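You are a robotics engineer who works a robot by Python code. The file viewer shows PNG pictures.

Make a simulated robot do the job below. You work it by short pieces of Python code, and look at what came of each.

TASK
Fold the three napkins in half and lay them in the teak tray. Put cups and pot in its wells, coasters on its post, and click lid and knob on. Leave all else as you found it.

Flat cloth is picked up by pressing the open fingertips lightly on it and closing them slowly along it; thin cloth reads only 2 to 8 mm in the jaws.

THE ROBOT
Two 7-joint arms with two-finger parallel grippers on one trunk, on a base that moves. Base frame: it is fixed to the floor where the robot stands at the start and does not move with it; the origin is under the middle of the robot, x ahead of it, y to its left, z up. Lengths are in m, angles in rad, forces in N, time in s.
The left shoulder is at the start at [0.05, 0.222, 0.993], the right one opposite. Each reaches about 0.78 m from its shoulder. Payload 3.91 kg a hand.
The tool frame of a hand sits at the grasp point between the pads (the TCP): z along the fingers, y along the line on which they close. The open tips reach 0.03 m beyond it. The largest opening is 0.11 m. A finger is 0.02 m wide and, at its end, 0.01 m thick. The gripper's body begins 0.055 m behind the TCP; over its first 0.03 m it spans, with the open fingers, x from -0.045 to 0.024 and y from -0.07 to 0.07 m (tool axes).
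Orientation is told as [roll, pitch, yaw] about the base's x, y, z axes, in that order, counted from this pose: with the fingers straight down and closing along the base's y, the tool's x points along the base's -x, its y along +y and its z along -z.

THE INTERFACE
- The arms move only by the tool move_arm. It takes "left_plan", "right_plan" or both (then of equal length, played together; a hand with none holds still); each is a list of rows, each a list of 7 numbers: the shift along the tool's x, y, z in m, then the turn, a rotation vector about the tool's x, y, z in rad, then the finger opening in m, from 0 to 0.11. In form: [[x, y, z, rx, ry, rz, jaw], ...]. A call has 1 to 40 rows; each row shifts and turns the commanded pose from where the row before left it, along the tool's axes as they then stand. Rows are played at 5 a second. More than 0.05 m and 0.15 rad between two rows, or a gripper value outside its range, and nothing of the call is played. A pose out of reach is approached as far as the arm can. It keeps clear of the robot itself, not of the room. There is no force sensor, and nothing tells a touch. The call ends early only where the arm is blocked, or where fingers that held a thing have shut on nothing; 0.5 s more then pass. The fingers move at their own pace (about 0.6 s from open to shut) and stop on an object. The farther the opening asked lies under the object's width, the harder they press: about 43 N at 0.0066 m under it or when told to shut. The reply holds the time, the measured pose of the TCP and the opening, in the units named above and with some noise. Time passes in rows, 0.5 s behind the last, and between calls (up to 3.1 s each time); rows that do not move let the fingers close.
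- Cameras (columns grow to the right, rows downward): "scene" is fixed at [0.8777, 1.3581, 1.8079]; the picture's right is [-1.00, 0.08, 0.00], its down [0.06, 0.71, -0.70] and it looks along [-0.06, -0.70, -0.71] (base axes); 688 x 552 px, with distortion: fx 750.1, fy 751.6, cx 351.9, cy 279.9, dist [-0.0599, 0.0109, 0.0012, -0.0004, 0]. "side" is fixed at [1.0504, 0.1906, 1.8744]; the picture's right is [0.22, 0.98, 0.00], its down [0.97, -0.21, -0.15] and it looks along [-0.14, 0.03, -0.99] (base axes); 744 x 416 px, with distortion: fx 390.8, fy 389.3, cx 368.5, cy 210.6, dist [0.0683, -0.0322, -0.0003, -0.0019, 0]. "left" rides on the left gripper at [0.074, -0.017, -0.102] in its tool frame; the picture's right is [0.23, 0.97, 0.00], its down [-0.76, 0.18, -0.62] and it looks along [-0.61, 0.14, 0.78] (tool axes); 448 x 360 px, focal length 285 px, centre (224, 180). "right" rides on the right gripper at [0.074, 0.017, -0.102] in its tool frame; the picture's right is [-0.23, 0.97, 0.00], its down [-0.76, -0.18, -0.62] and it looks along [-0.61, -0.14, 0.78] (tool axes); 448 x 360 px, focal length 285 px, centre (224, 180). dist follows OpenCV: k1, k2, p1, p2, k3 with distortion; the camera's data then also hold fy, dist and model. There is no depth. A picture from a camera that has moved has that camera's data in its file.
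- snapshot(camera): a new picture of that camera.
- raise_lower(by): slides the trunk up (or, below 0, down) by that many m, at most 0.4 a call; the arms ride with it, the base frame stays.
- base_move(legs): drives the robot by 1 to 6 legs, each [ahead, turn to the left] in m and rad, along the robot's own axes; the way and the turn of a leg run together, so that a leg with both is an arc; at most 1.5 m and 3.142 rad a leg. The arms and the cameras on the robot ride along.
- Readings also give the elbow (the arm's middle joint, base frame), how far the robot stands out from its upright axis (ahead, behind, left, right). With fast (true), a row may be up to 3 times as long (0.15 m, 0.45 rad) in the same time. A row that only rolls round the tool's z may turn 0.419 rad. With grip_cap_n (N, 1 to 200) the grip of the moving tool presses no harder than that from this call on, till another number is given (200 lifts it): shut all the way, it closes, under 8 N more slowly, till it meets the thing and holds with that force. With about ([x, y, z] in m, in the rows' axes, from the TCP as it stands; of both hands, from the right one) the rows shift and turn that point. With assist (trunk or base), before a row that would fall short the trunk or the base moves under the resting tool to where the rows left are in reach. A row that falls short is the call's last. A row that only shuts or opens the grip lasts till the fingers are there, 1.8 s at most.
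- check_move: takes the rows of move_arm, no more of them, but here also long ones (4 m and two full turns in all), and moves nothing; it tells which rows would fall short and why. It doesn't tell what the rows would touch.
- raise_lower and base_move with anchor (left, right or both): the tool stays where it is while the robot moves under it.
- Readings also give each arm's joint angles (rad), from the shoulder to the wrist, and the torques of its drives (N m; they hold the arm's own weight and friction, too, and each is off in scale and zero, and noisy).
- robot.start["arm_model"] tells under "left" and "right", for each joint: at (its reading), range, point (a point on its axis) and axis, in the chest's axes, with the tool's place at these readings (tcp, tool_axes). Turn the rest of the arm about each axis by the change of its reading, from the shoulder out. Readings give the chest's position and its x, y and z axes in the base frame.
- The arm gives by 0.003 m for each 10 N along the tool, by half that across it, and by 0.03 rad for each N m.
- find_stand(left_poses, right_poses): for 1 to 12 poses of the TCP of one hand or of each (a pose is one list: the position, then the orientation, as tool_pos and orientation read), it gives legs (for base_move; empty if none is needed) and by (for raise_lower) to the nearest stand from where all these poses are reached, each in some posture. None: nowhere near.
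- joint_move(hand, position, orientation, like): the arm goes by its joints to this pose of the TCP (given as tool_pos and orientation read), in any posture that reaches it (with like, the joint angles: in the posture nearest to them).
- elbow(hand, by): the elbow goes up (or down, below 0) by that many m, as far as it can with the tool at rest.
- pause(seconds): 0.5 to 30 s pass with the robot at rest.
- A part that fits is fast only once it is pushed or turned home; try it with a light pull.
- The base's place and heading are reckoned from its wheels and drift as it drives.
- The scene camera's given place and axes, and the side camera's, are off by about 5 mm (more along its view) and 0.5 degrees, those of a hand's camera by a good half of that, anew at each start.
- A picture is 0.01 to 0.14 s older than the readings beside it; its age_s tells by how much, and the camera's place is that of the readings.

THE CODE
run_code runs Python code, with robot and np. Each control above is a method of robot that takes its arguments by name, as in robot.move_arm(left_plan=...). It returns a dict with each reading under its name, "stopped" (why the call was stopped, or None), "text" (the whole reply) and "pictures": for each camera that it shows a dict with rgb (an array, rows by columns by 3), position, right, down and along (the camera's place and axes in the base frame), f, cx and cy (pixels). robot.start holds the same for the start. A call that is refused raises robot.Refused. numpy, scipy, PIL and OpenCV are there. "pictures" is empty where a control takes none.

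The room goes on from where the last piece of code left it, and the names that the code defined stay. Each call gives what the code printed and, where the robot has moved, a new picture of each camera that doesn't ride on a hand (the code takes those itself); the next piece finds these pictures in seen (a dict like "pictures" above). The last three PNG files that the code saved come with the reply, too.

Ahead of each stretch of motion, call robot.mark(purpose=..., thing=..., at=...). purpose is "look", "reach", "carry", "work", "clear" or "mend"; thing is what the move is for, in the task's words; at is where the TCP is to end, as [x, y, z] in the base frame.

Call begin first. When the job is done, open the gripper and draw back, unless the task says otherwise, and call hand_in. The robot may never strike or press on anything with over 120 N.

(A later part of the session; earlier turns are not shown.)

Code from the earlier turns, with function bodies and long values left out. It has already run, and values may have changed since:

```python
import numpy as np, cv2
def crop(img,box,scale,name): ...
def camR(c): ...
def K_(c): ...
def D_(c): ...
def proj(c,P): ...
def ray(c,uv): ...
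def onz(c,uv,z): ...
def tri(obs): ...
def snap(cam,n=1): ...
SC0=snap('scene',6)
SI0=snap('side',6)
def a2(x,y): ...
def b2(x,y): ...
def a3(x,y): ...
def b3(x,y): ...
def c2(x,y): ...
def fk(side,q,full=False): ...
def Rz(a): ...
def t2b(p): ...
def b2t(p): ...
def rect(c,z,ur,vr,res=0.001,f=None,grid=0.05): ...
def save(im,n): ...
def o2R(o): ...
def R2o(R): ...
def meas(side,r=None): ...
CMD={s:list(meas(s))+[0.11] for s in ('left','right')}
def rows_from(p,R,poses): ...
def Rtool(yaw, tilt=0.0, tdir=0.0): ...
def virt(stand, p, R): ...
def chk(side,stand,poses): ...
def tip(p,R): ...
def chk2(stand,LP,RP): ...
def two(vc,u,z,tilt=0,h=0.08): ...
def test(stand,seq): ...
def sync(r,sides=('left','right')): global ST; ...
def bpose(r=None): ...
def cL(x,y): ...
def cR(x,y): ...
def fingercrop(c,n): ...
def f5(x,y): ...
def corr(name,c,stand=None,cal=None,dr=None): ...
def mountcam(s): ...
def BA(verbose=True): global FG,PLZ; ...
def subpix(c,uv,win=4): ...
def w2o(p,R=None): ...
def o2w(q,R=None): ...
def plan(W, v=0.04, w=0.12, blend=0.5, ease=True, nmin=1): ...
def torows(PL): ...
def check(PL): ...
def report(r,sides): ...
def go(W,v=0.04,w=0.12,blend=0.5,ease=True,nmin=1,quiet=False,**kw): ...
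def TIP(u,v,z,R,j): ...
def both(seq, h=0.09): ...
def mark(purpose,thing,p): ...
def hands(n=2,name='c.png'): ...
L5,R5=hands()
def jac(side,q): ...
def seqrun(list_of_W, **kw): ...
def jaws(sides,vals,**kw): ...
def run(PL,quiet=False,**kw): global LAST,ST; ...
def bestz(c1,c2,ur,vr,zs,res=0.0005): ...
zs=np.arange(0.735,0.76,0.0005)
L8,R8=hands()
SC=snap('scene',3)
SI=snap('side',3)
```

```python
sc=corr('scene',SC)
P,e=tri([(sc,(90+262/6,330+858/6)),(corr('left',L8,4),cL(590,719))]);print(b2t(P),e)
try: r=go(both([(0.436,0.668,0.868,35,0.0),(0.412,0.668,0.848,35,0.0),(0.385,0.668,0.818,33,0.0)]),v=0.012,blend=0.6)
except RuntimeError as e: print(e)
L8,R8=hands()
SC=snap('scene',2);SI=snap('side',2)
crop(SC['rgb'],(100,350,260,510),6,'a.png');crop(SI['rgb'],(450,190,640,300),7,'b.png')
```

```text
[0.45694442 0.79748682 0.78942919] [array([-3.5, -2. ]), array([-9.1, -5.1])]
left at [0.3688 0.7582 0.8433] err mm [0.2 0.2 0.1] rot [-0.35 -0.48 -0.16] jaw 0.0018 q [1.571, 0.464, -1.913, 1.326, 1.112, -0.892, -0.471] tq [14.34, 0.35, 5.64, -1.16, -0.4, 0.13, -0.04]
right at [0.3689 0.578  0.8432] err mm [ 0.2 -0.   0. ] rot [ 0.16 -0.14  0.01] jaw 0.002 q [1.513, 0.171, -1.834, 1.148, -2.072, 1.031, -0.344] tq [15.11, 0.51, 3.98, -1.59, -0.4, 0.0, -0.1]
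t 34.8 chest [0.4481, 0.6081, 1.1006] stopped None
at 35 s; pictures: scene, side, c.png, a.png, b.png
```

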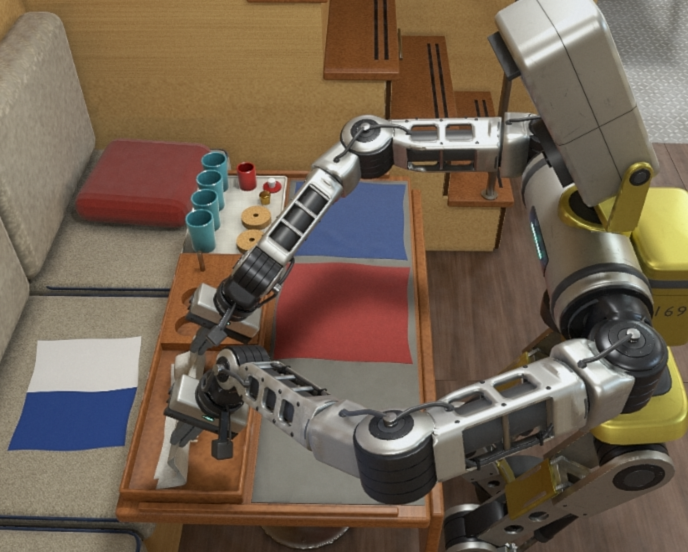

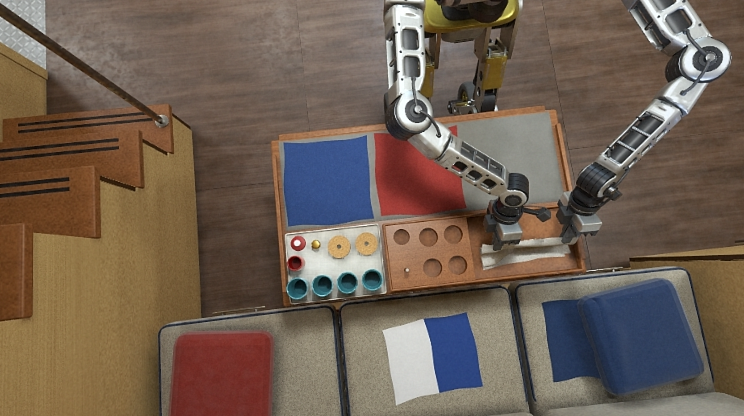

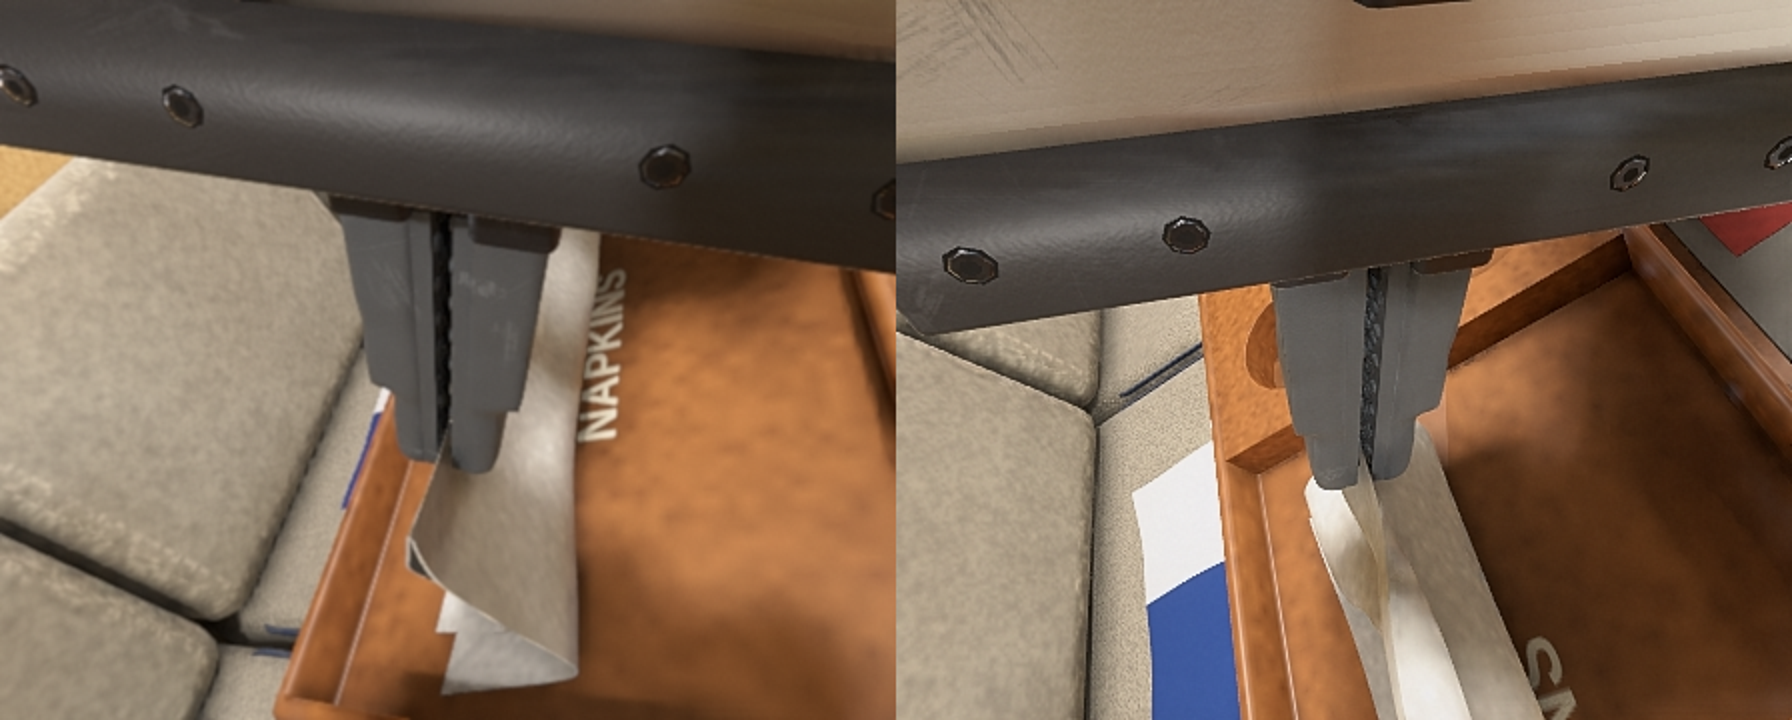

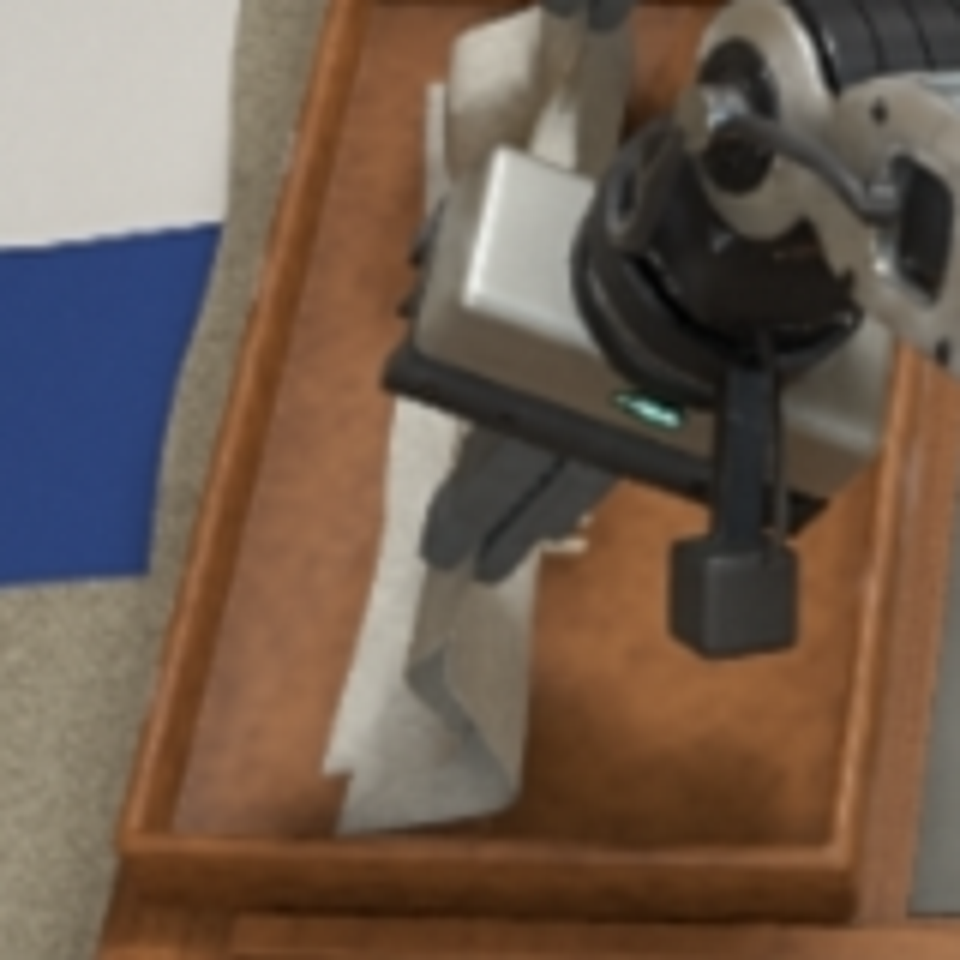

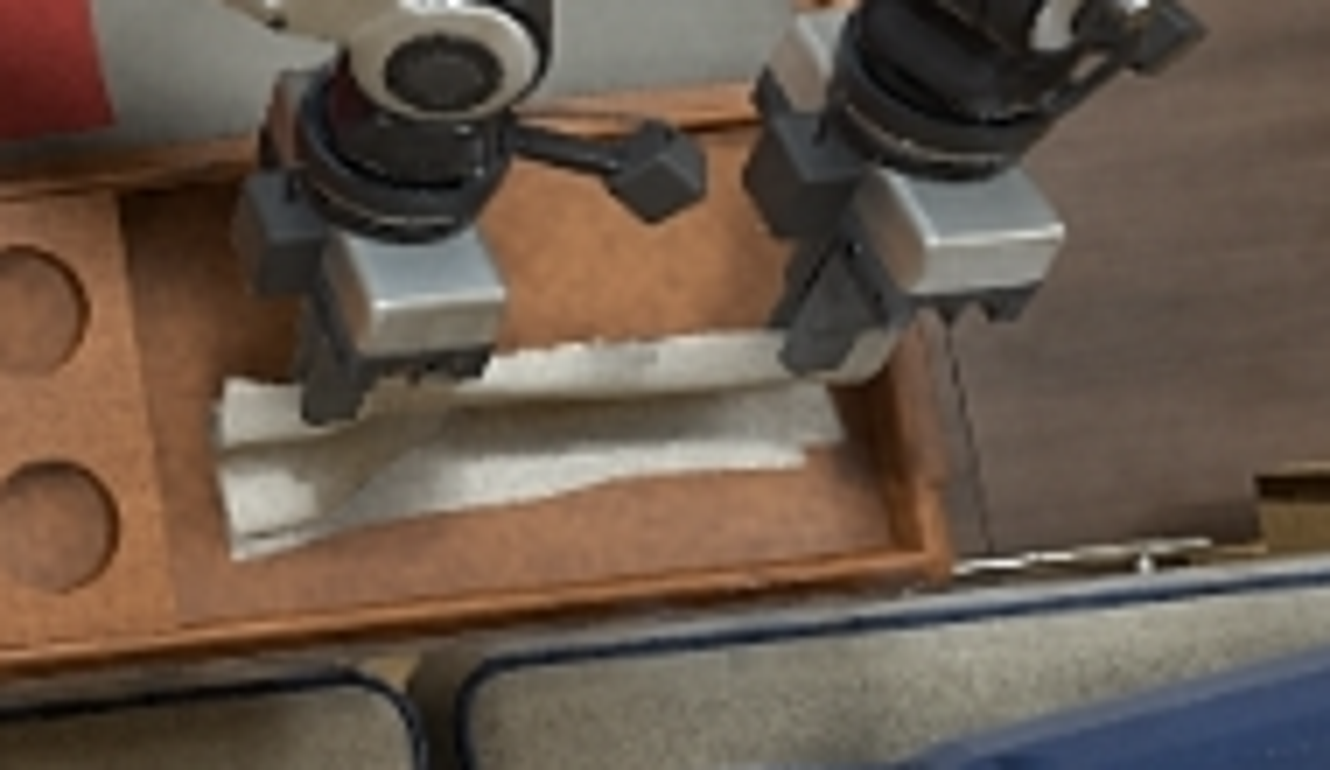

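```python
try: r=go(both([(0.352,0.668,0.79,31,0.0),(0.326,0.668,0.762,28,0.0)]),v=0.012,blend=0.6)
except RuntimeError as e: print(e)
L8,R8=hands()
SC=snap('scene',2);SI=snap('side',2)
crop(SC['rgb'],(100,340,270,510),6,'a.png');crop(SI['rgb'],(450,190,640,300),7,'b.png')
```

```text
left at [0.3112 0.758  0.789 ] err mm [-0.7 -0.   0.5] rot [-0.22 -0.4   0.01] jaw 0.0018 q [1.497, 0.527, -1.948, 1.494, 1.023, -0.922, -0.335] tq [12.86, 1.18, 5.19, -0.23, -0.45, 0.0, -0.02]
right at [0.3121 0.5776 0.7886] err mm [ 0.2 -0.4  0.1] rot [-0.12 -0.    0.13] jaw 0.002 q [1.461, 0.215, -1.904, 1.319, -2.108, 1.047, -0.199] tq [14.33, 0.43, 4.43, -1.41, -0.35, 0.21, -0.11]
t 36.9 chest [0.448, 0.608, 1.1002] stopped None
at 37 s; pictures: scene, side, c.png, a.png, b.png
```

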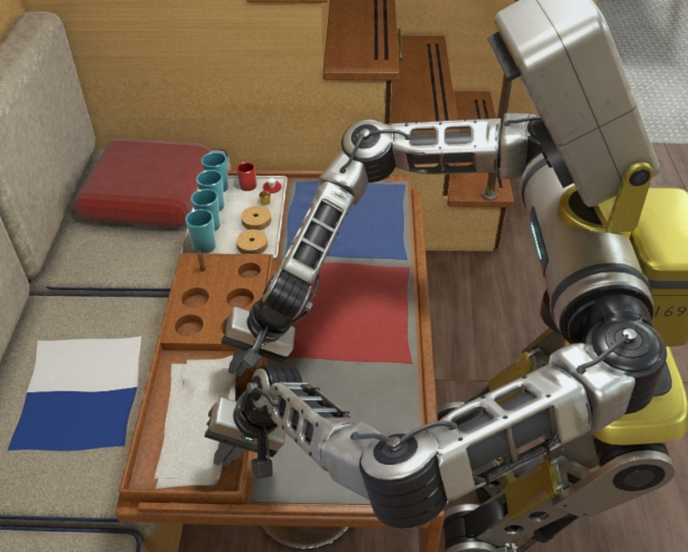

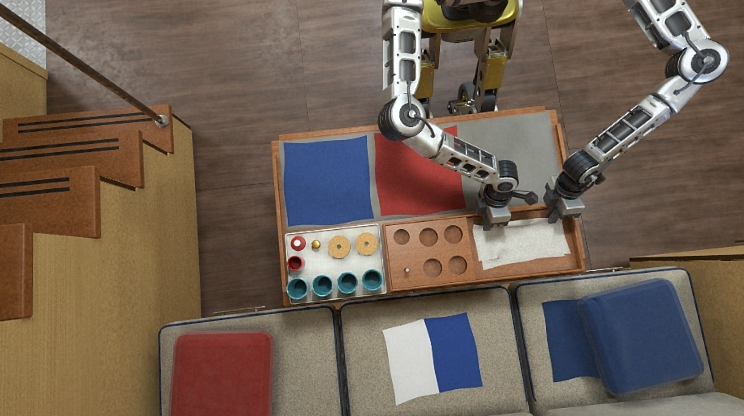

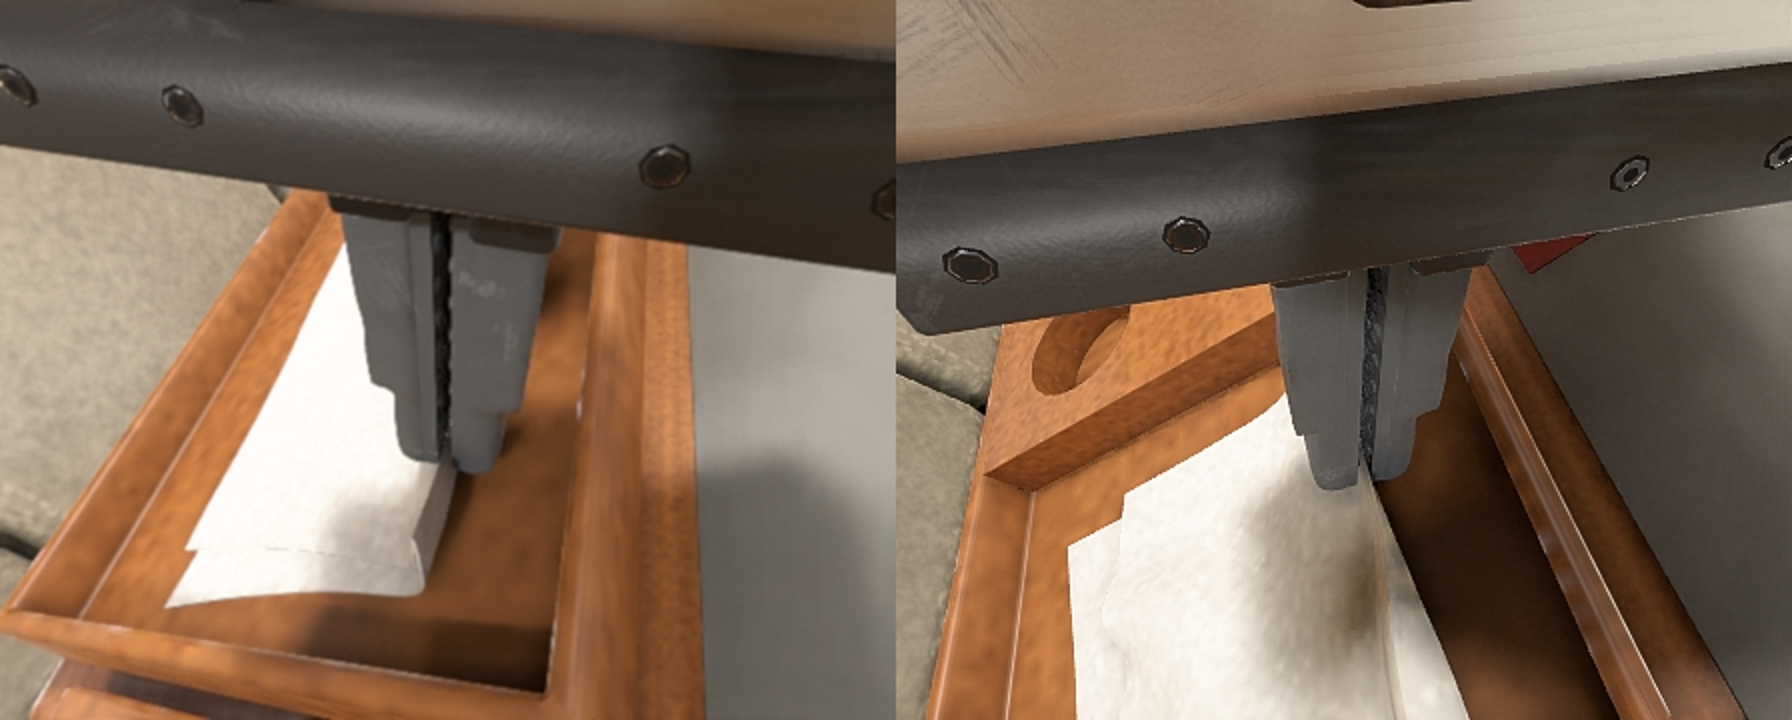

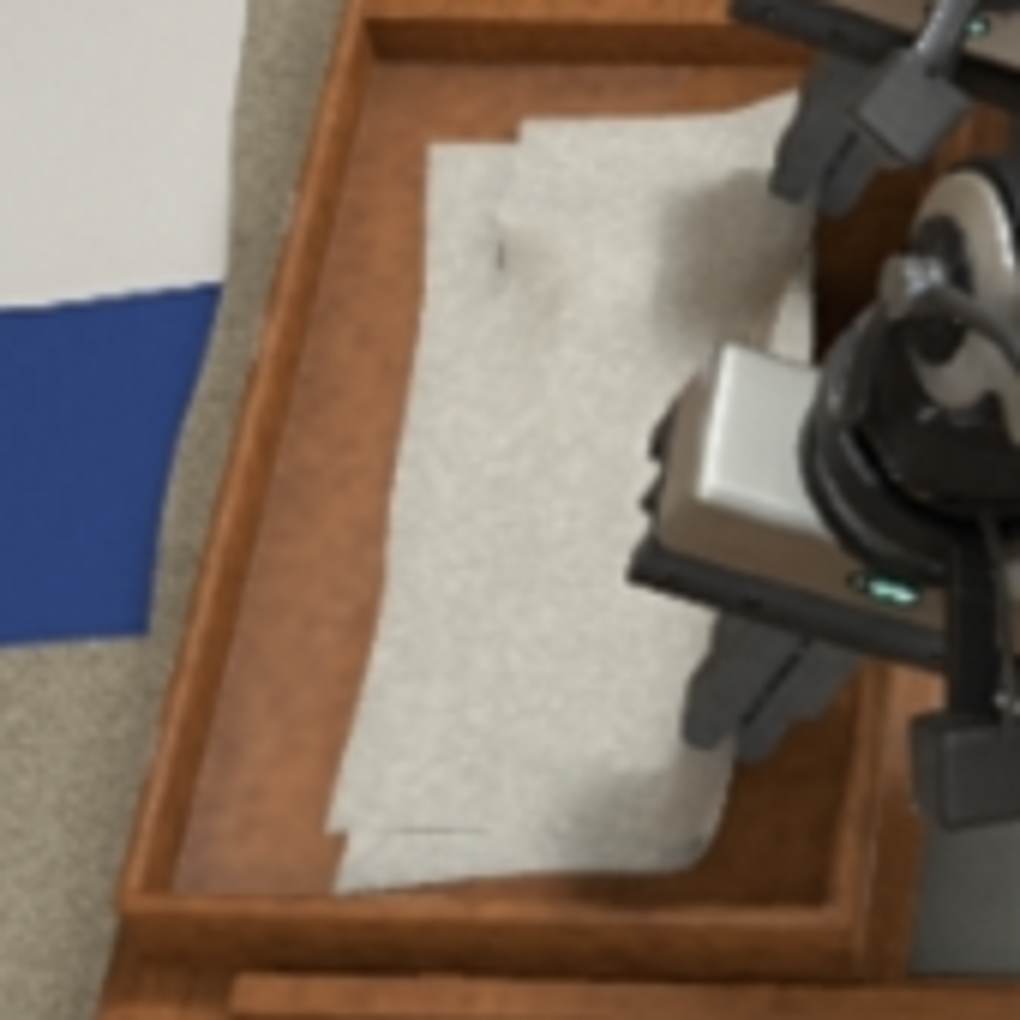

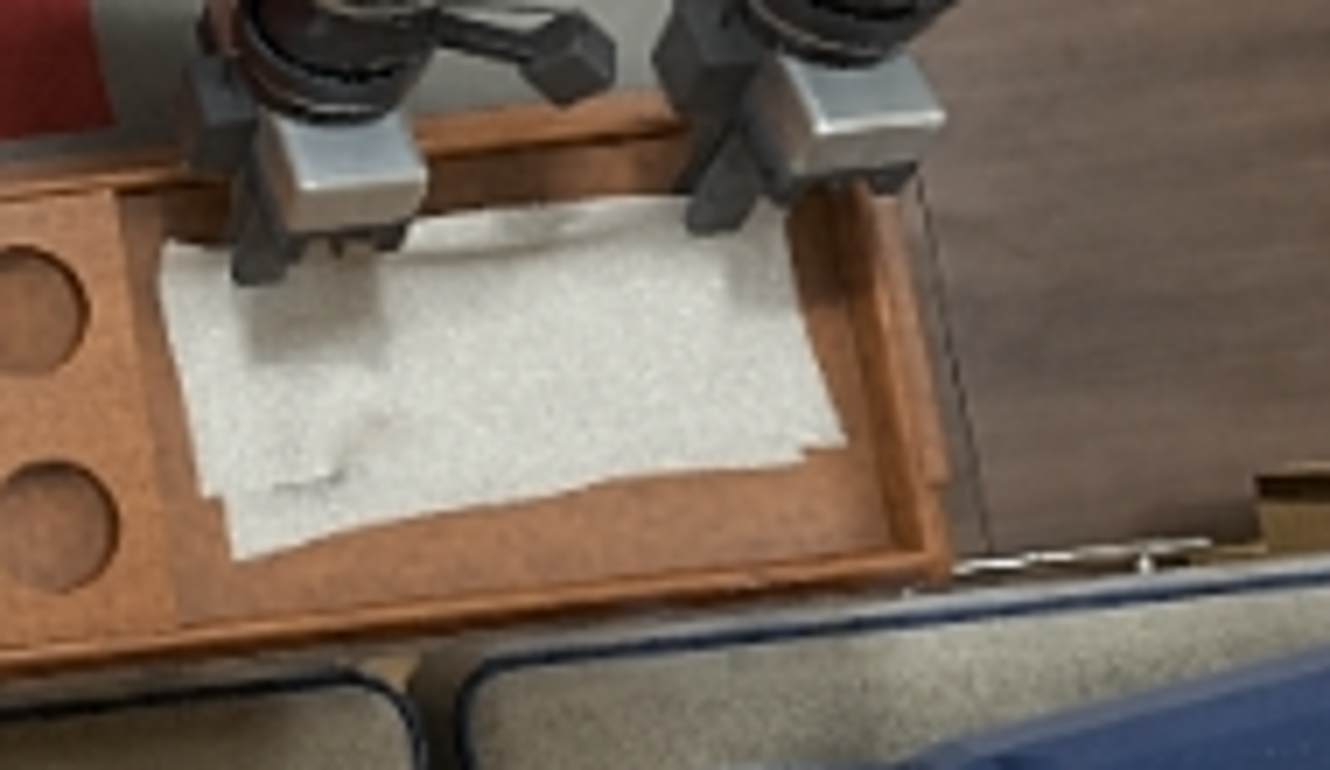

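```python
mark('clear','white napkin',[0.28,0.578,0.86])
try:
    r=seqrun([(both([(0.3215,0.668,0.762,28,0.0)]),dict(ease=False)),(both([(0.3215,0.668,0.763,28,0.012)]),dict(ease=False)),(both([(0.3215,0.668,0.763,28,0.012)]),dict(ease=False)),
          (both([(0.312,0.668,0.779,27,0.014)]),dict(v=0.008,ease=False)),(both([(0.285,0.66,0.83,20,0.04)]),dict(v=0.03,ease=False))])
except RuntimeError as e: print(e)
L8,R8=hands()
SC=snap('scene',2);SI=snap('side',2)
def bay(z=0.75): 
    global SC,SI
    SC=snap('scene',2);SI=snap('side',2)
    save(np.vstack([rect(corr('scene',SC),z,(0.27,0.49),(0.49,0.85),0.0004),rect(corr('side',SI),z,(0.27,0.49),(0.49,0.85),0.0004)]),'a.png')
bay()
```

```text
left at [0.2745 0.7506 0.8585] err mm [-0.3  0.6  0.3] rot [-0.31 -0.19  0.01] jaw 0.0396 q [1.653, 0.583, -1.892, 1.648, 1.29, -1.121, -0.422] tq [12.16, -0.73, 6.13, -0.56, -0.22, 0.07, 0.01]
right at [0.2742 0.5698 0.8584] err mm [-0.6 -0.2  0.2] rot [-0.14 -0.21  0.24] jaw 0.0398 q [1.593, 0.311, -1.81, 1.511, -1.885, 1.232, -0.264] tq [14.63, 1.06, 5.04, -1.21, -0.24, 0.15, -0.11]
t 39.0 chest [0.4481, 0.6081, 1.1001] stopped None
at 39 s; pictures: scene, side, c.png, a.png
```

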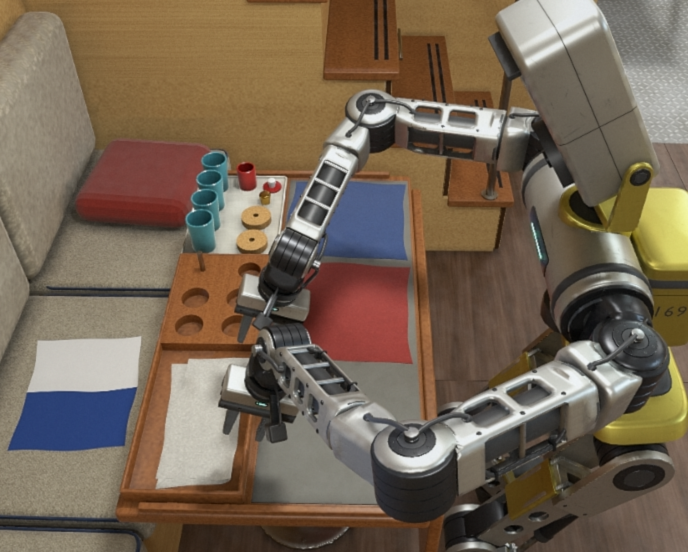

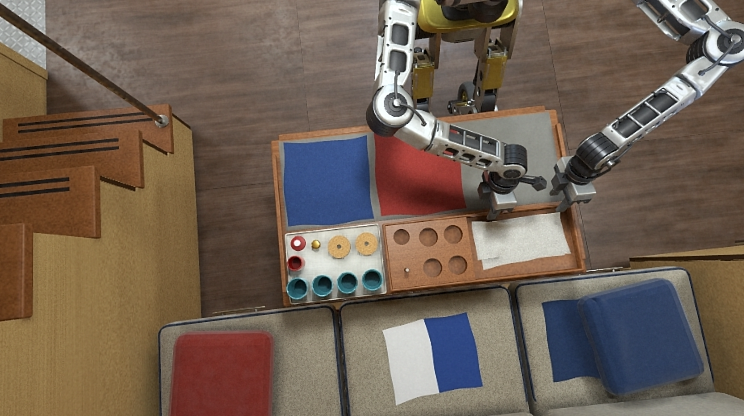

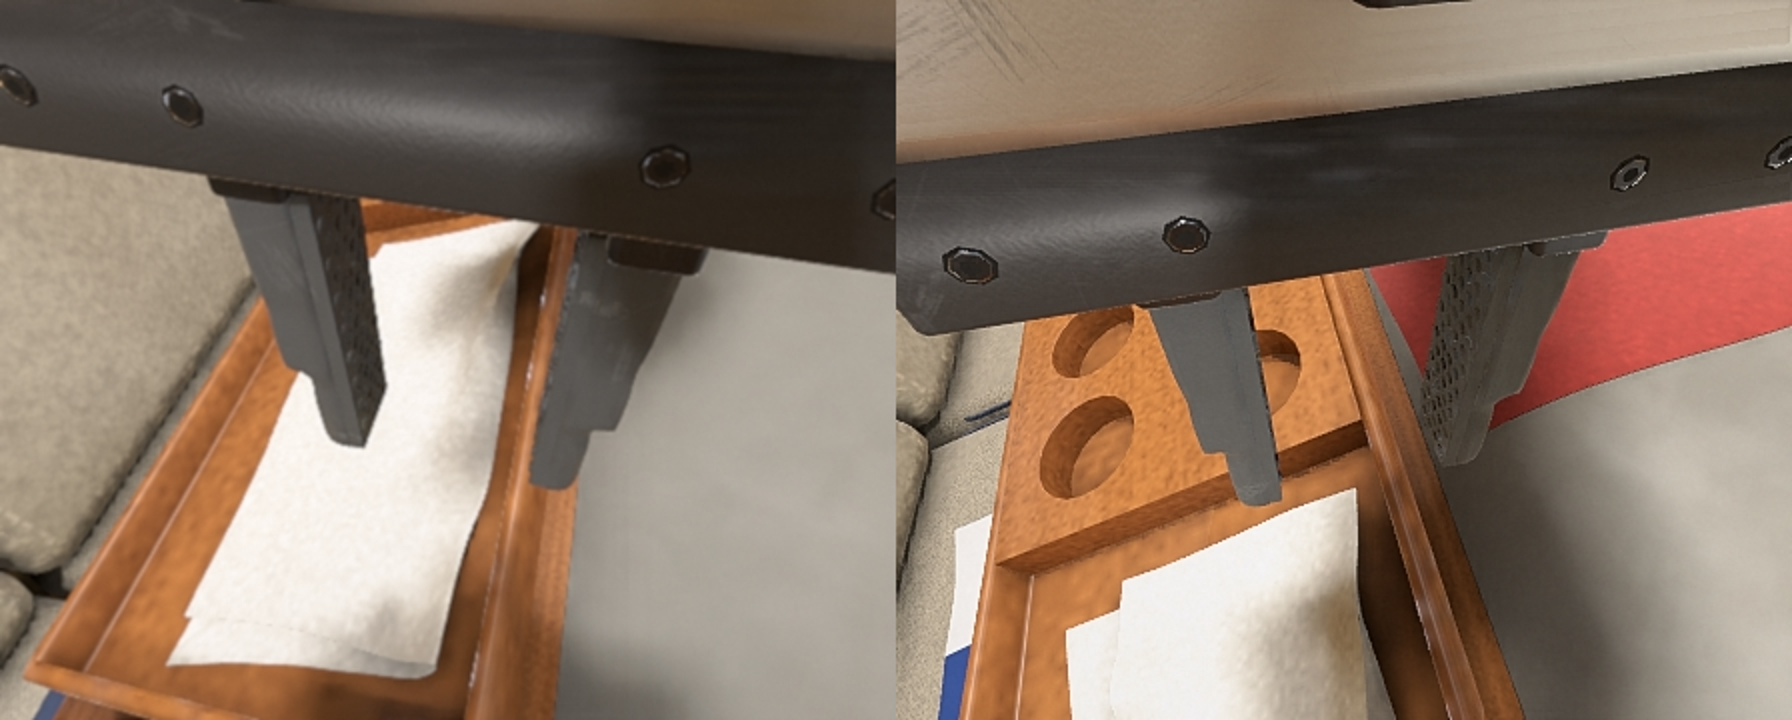

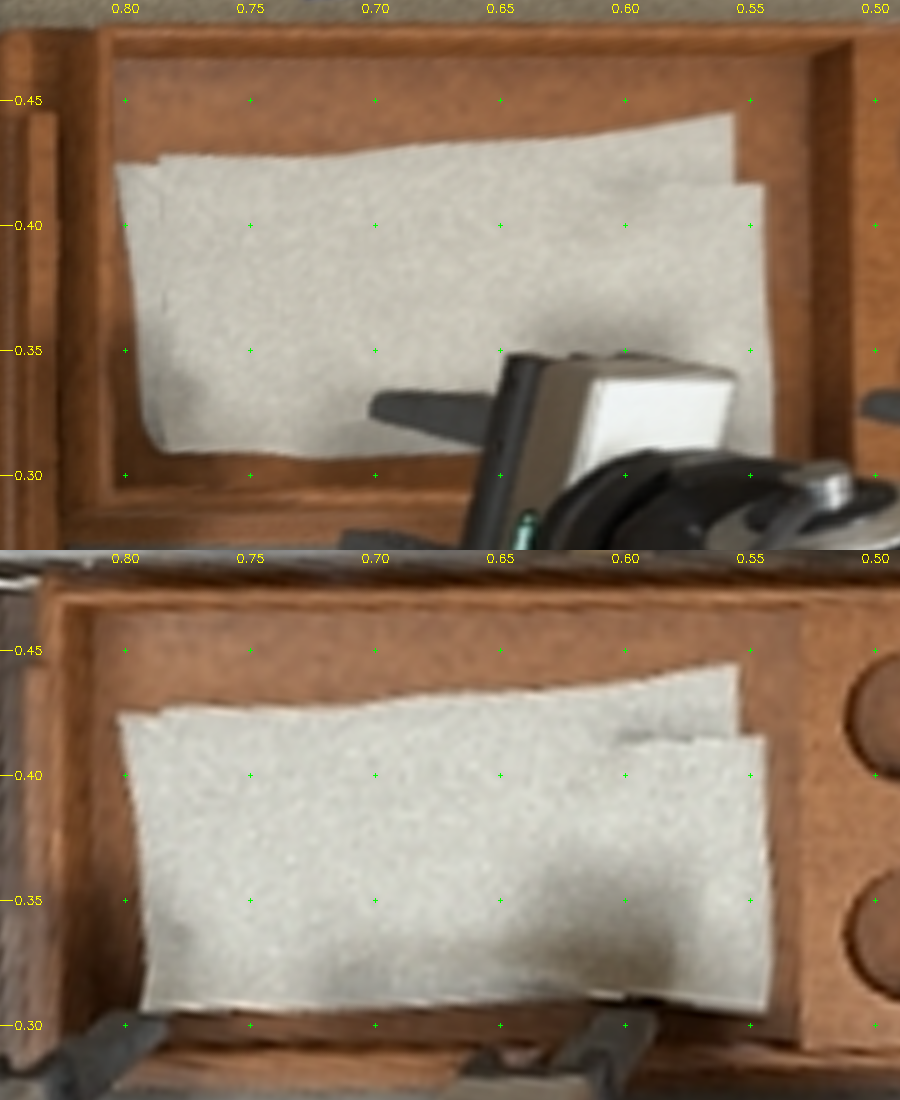

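```python
mark('work','white napkin',[0.41,0.585,0.78])
Rt=Rtool(-90,35)
r=seqrun([({'right':[TIP(0.385,0.572,0.80,Rt,0.0),TIP(0.402,0.572,0.765,Rt,0.0)]},dict(v=0.035)),({'right':[TIP(0.402,0.572,0.7555,Rt,0.0)]},dict(v=0.004,ease=False))])
L8,R8=hands()
```

```text
right at [0.3848 0.5719 0.7802] err mm [-0.  -0.1  0.1] rot [ 0.1  -0.13  0.13] jaw 0.0 q [1.389, 0.106, -1.883, 0.967, -2.154, 0.883, -0.347] tq [15.53, -0.04, 3.4, -1.13, -0.44, -0.07, -0.04]
t 40.9 chest [0.4481, 0.6081, 1.1002] stopped None
at 41 s; pictures: scene, side, c.png
```

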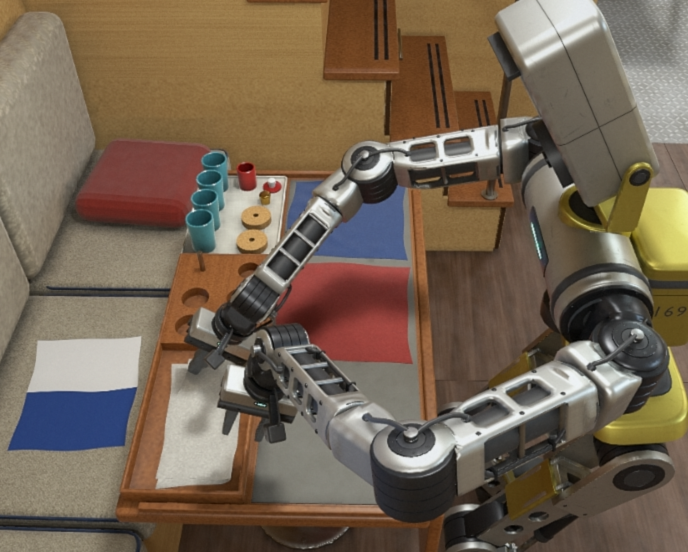

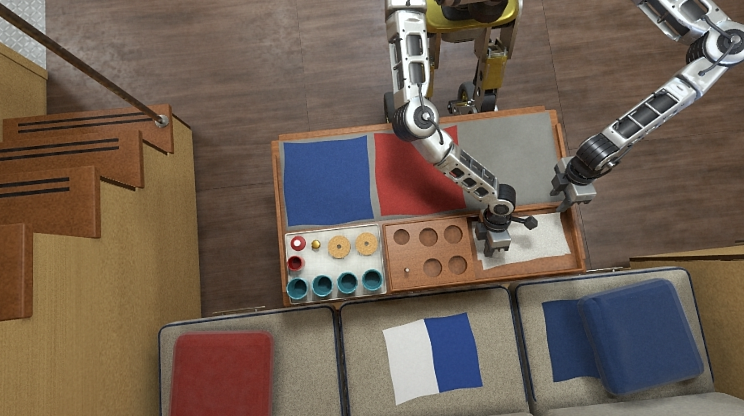

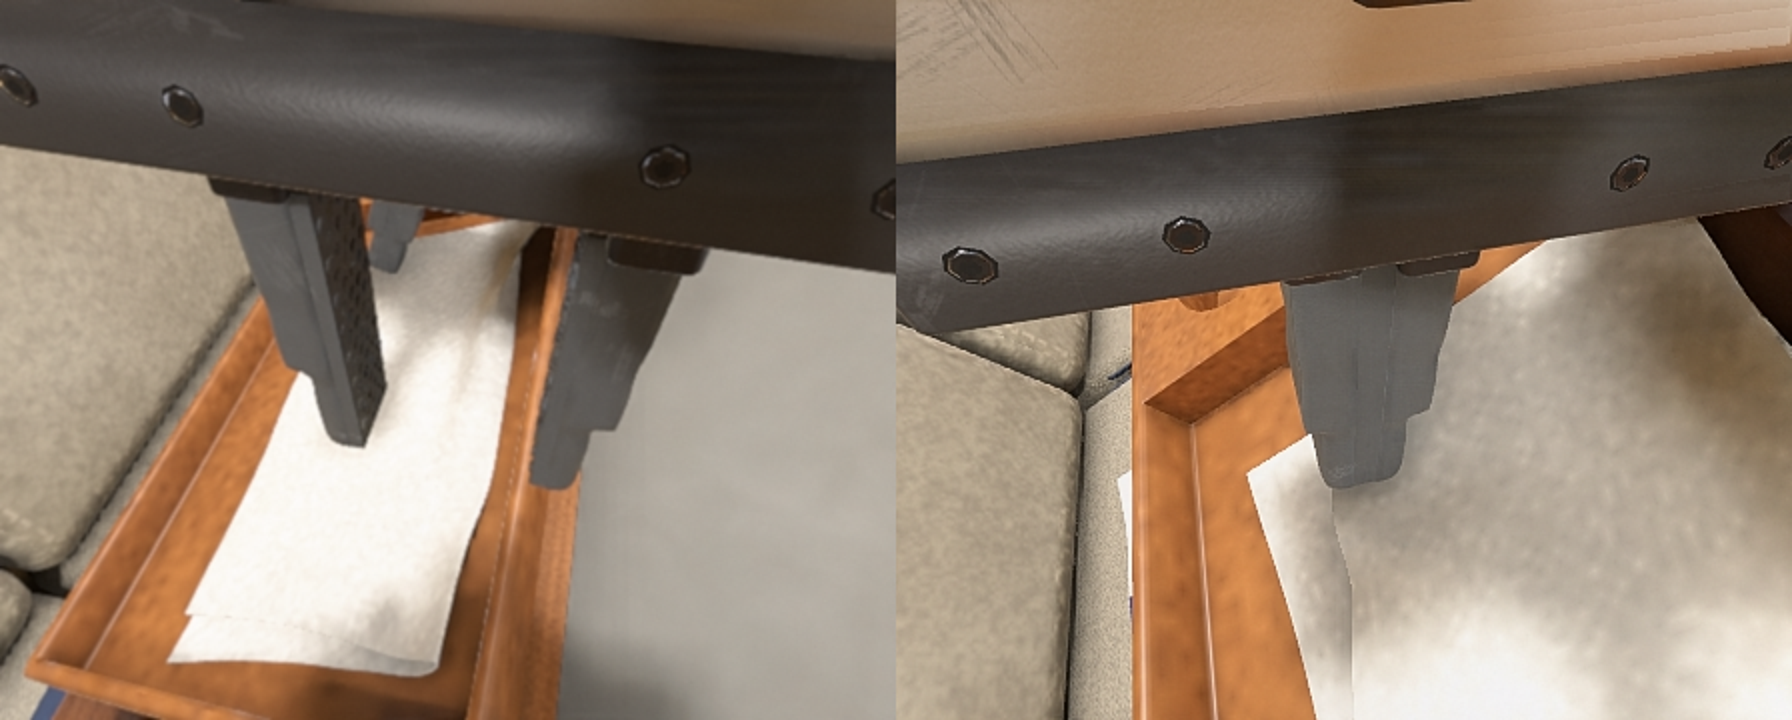

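```python
r=run(plan({'right':[TIP(0.402,0.572,0.7535,Rt,0.0)]},ease=False))
if o2w(meas('right')[0])[2]-o2w(CMD['right'][0])[2]<0.0005:
    r=run(plan({'right':[TIP(0.402,0.572,0.752,Rt,0.0)]},ease=False))
zt=o2w(CMD['right'][0])[2]+Rt[2,2]*0.03;print(zt)
if o2w(meas('right')[0])[2]-o2w(CMD['right'][0])[2]>0.0004:
    r=run(plan({'right':[TIP(0.414,0.576,zt,Rt,0.0)]},v=0.005,ease=False))
L8,R8=hands();bay()
```

```text
right at [0.3848 0.5719 0.7799] err mm [-0.  -0.1  1.8] rot [ 0.09 -0.19  0.13] jaw 0.0 q [1.388, 0.106, -1.883, 0.965, -2.154, 0.883, -0.346] tq [14.47, -0.12, 3.02, -1.24, -0.33, -0.06, -0.09]
t 41.4 chest [0.4479, 0.6081, 1.1002] stopped None
0.7534999999999997
right at [0.3964 0.5754 0.7798] err mm [-0.4 -0.6  1.7] rot [-0.01 -0.12  0.01] jaw 0.0 q [1.374, 0.059, -1.869, 0.859, -2.115, 0.864, -0.419] tq [14.31, -0.05, 2.58, -1.26, -0.22, -0.17, -0.09]
t 42.4 chest [0.4477, 0.6081, 1.1002] stopped None
at 43 s; pictures: scene, side, c.png, a.png
```

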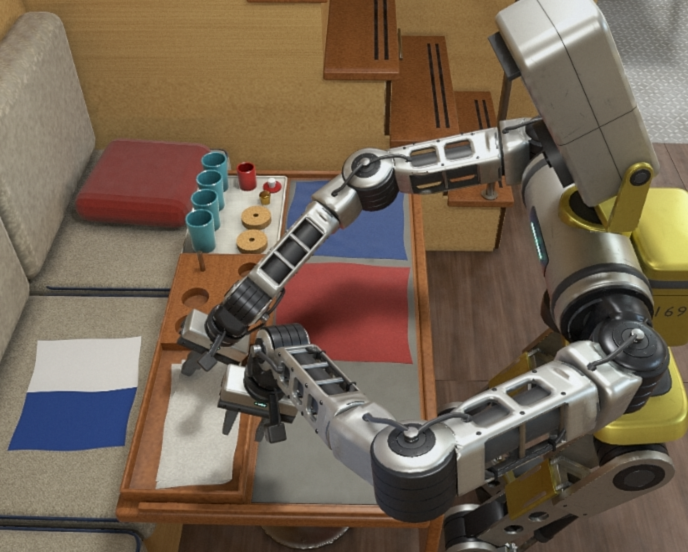

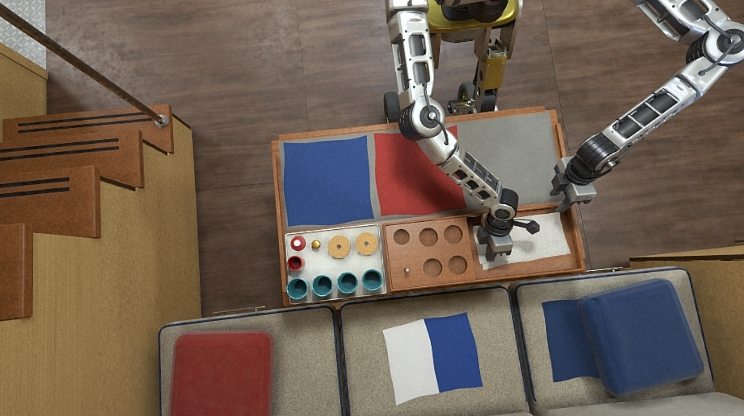

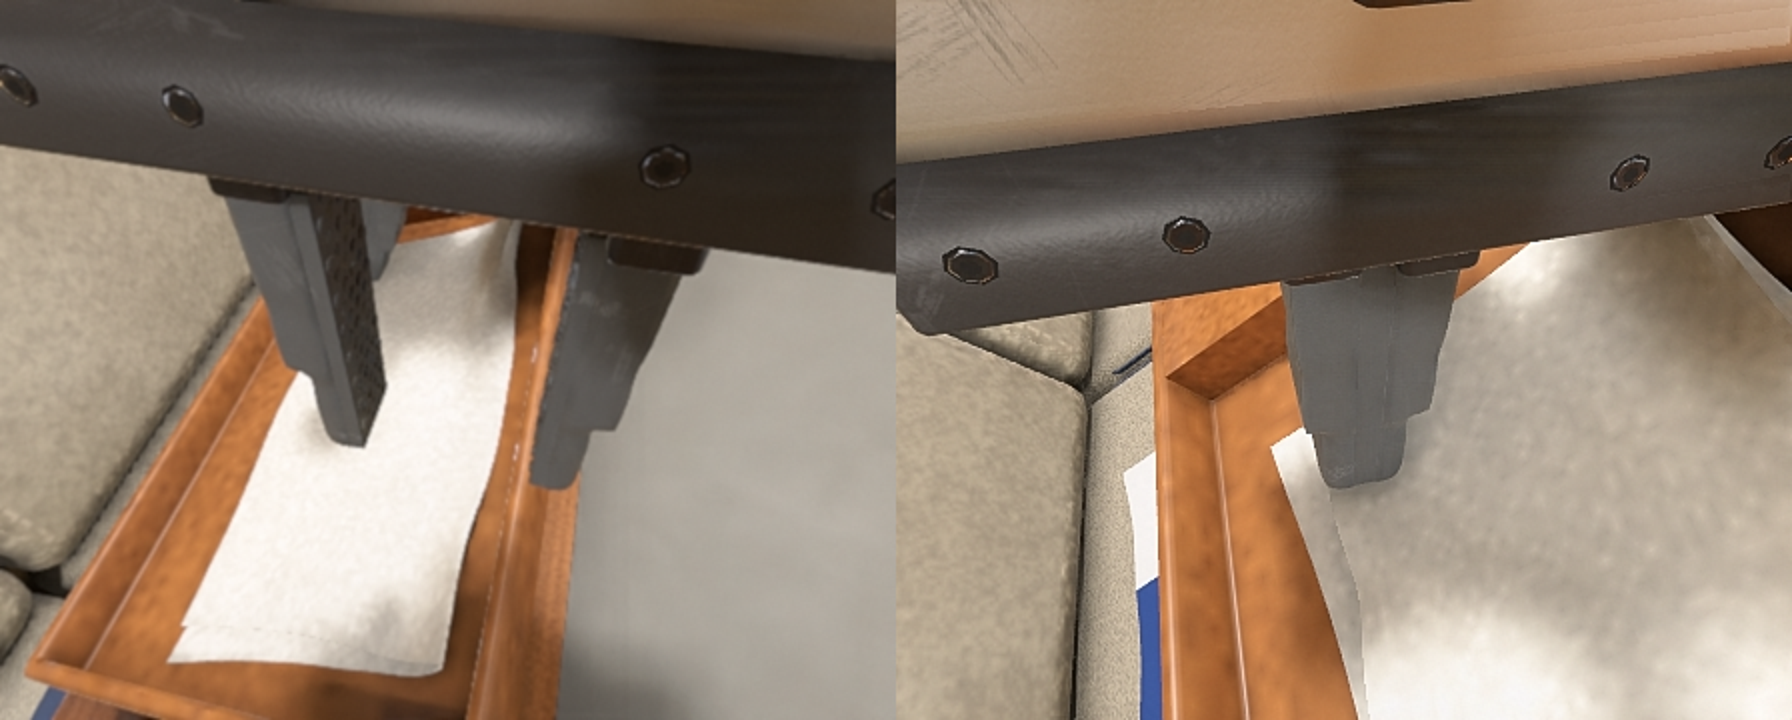

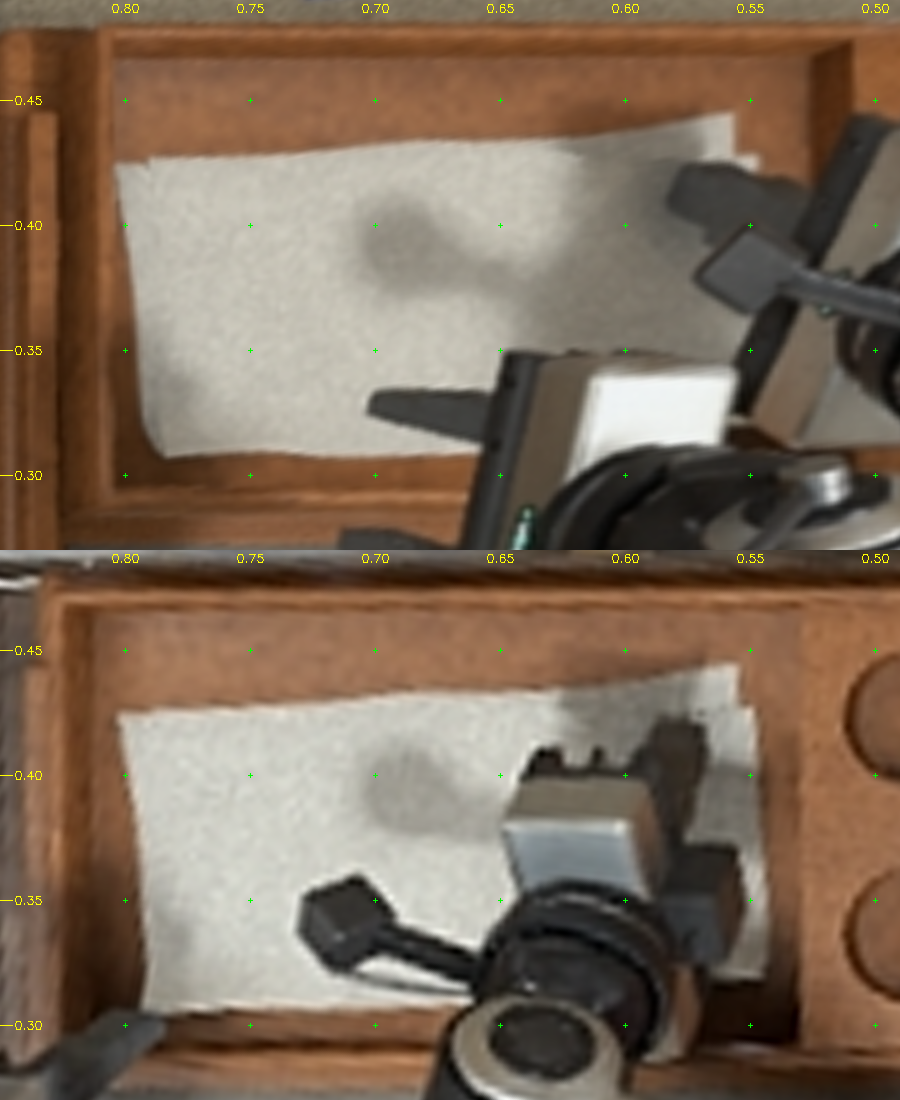

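```python
Rt2=Rtool(-90,36)
r=seqrun([({'right':[TIP(0.429,0.584,0.7538,Rt2,0.0)]},dict(v=0.005,ease=False)),({'right':[TIP(0.428,0.584,0.765,Rt2,0.0),TIP(0.39,0.56,0.82,Rtool(-90,30),0.02)]},dict(v=0.025))])
L8,R8=hands();bay()
```

```text
right at [0.3746 0.5598 0.8465] err mm [-0.4 -0.2  0.5] rot [-0.21 -0.29  0.01] jaw 0.02 q [1.518, 0.197, -1.81, 1.115, -1.995, 1.047, -0.45] tq [15.61, 0.22, 4.06, -1.48, -0.37, -0.11, -0.12]
t 44.8 chest [0.4481, 0.6081, 1.1002] stopped None
at 45 s; pictures: scene, side, c.png, a.png
```

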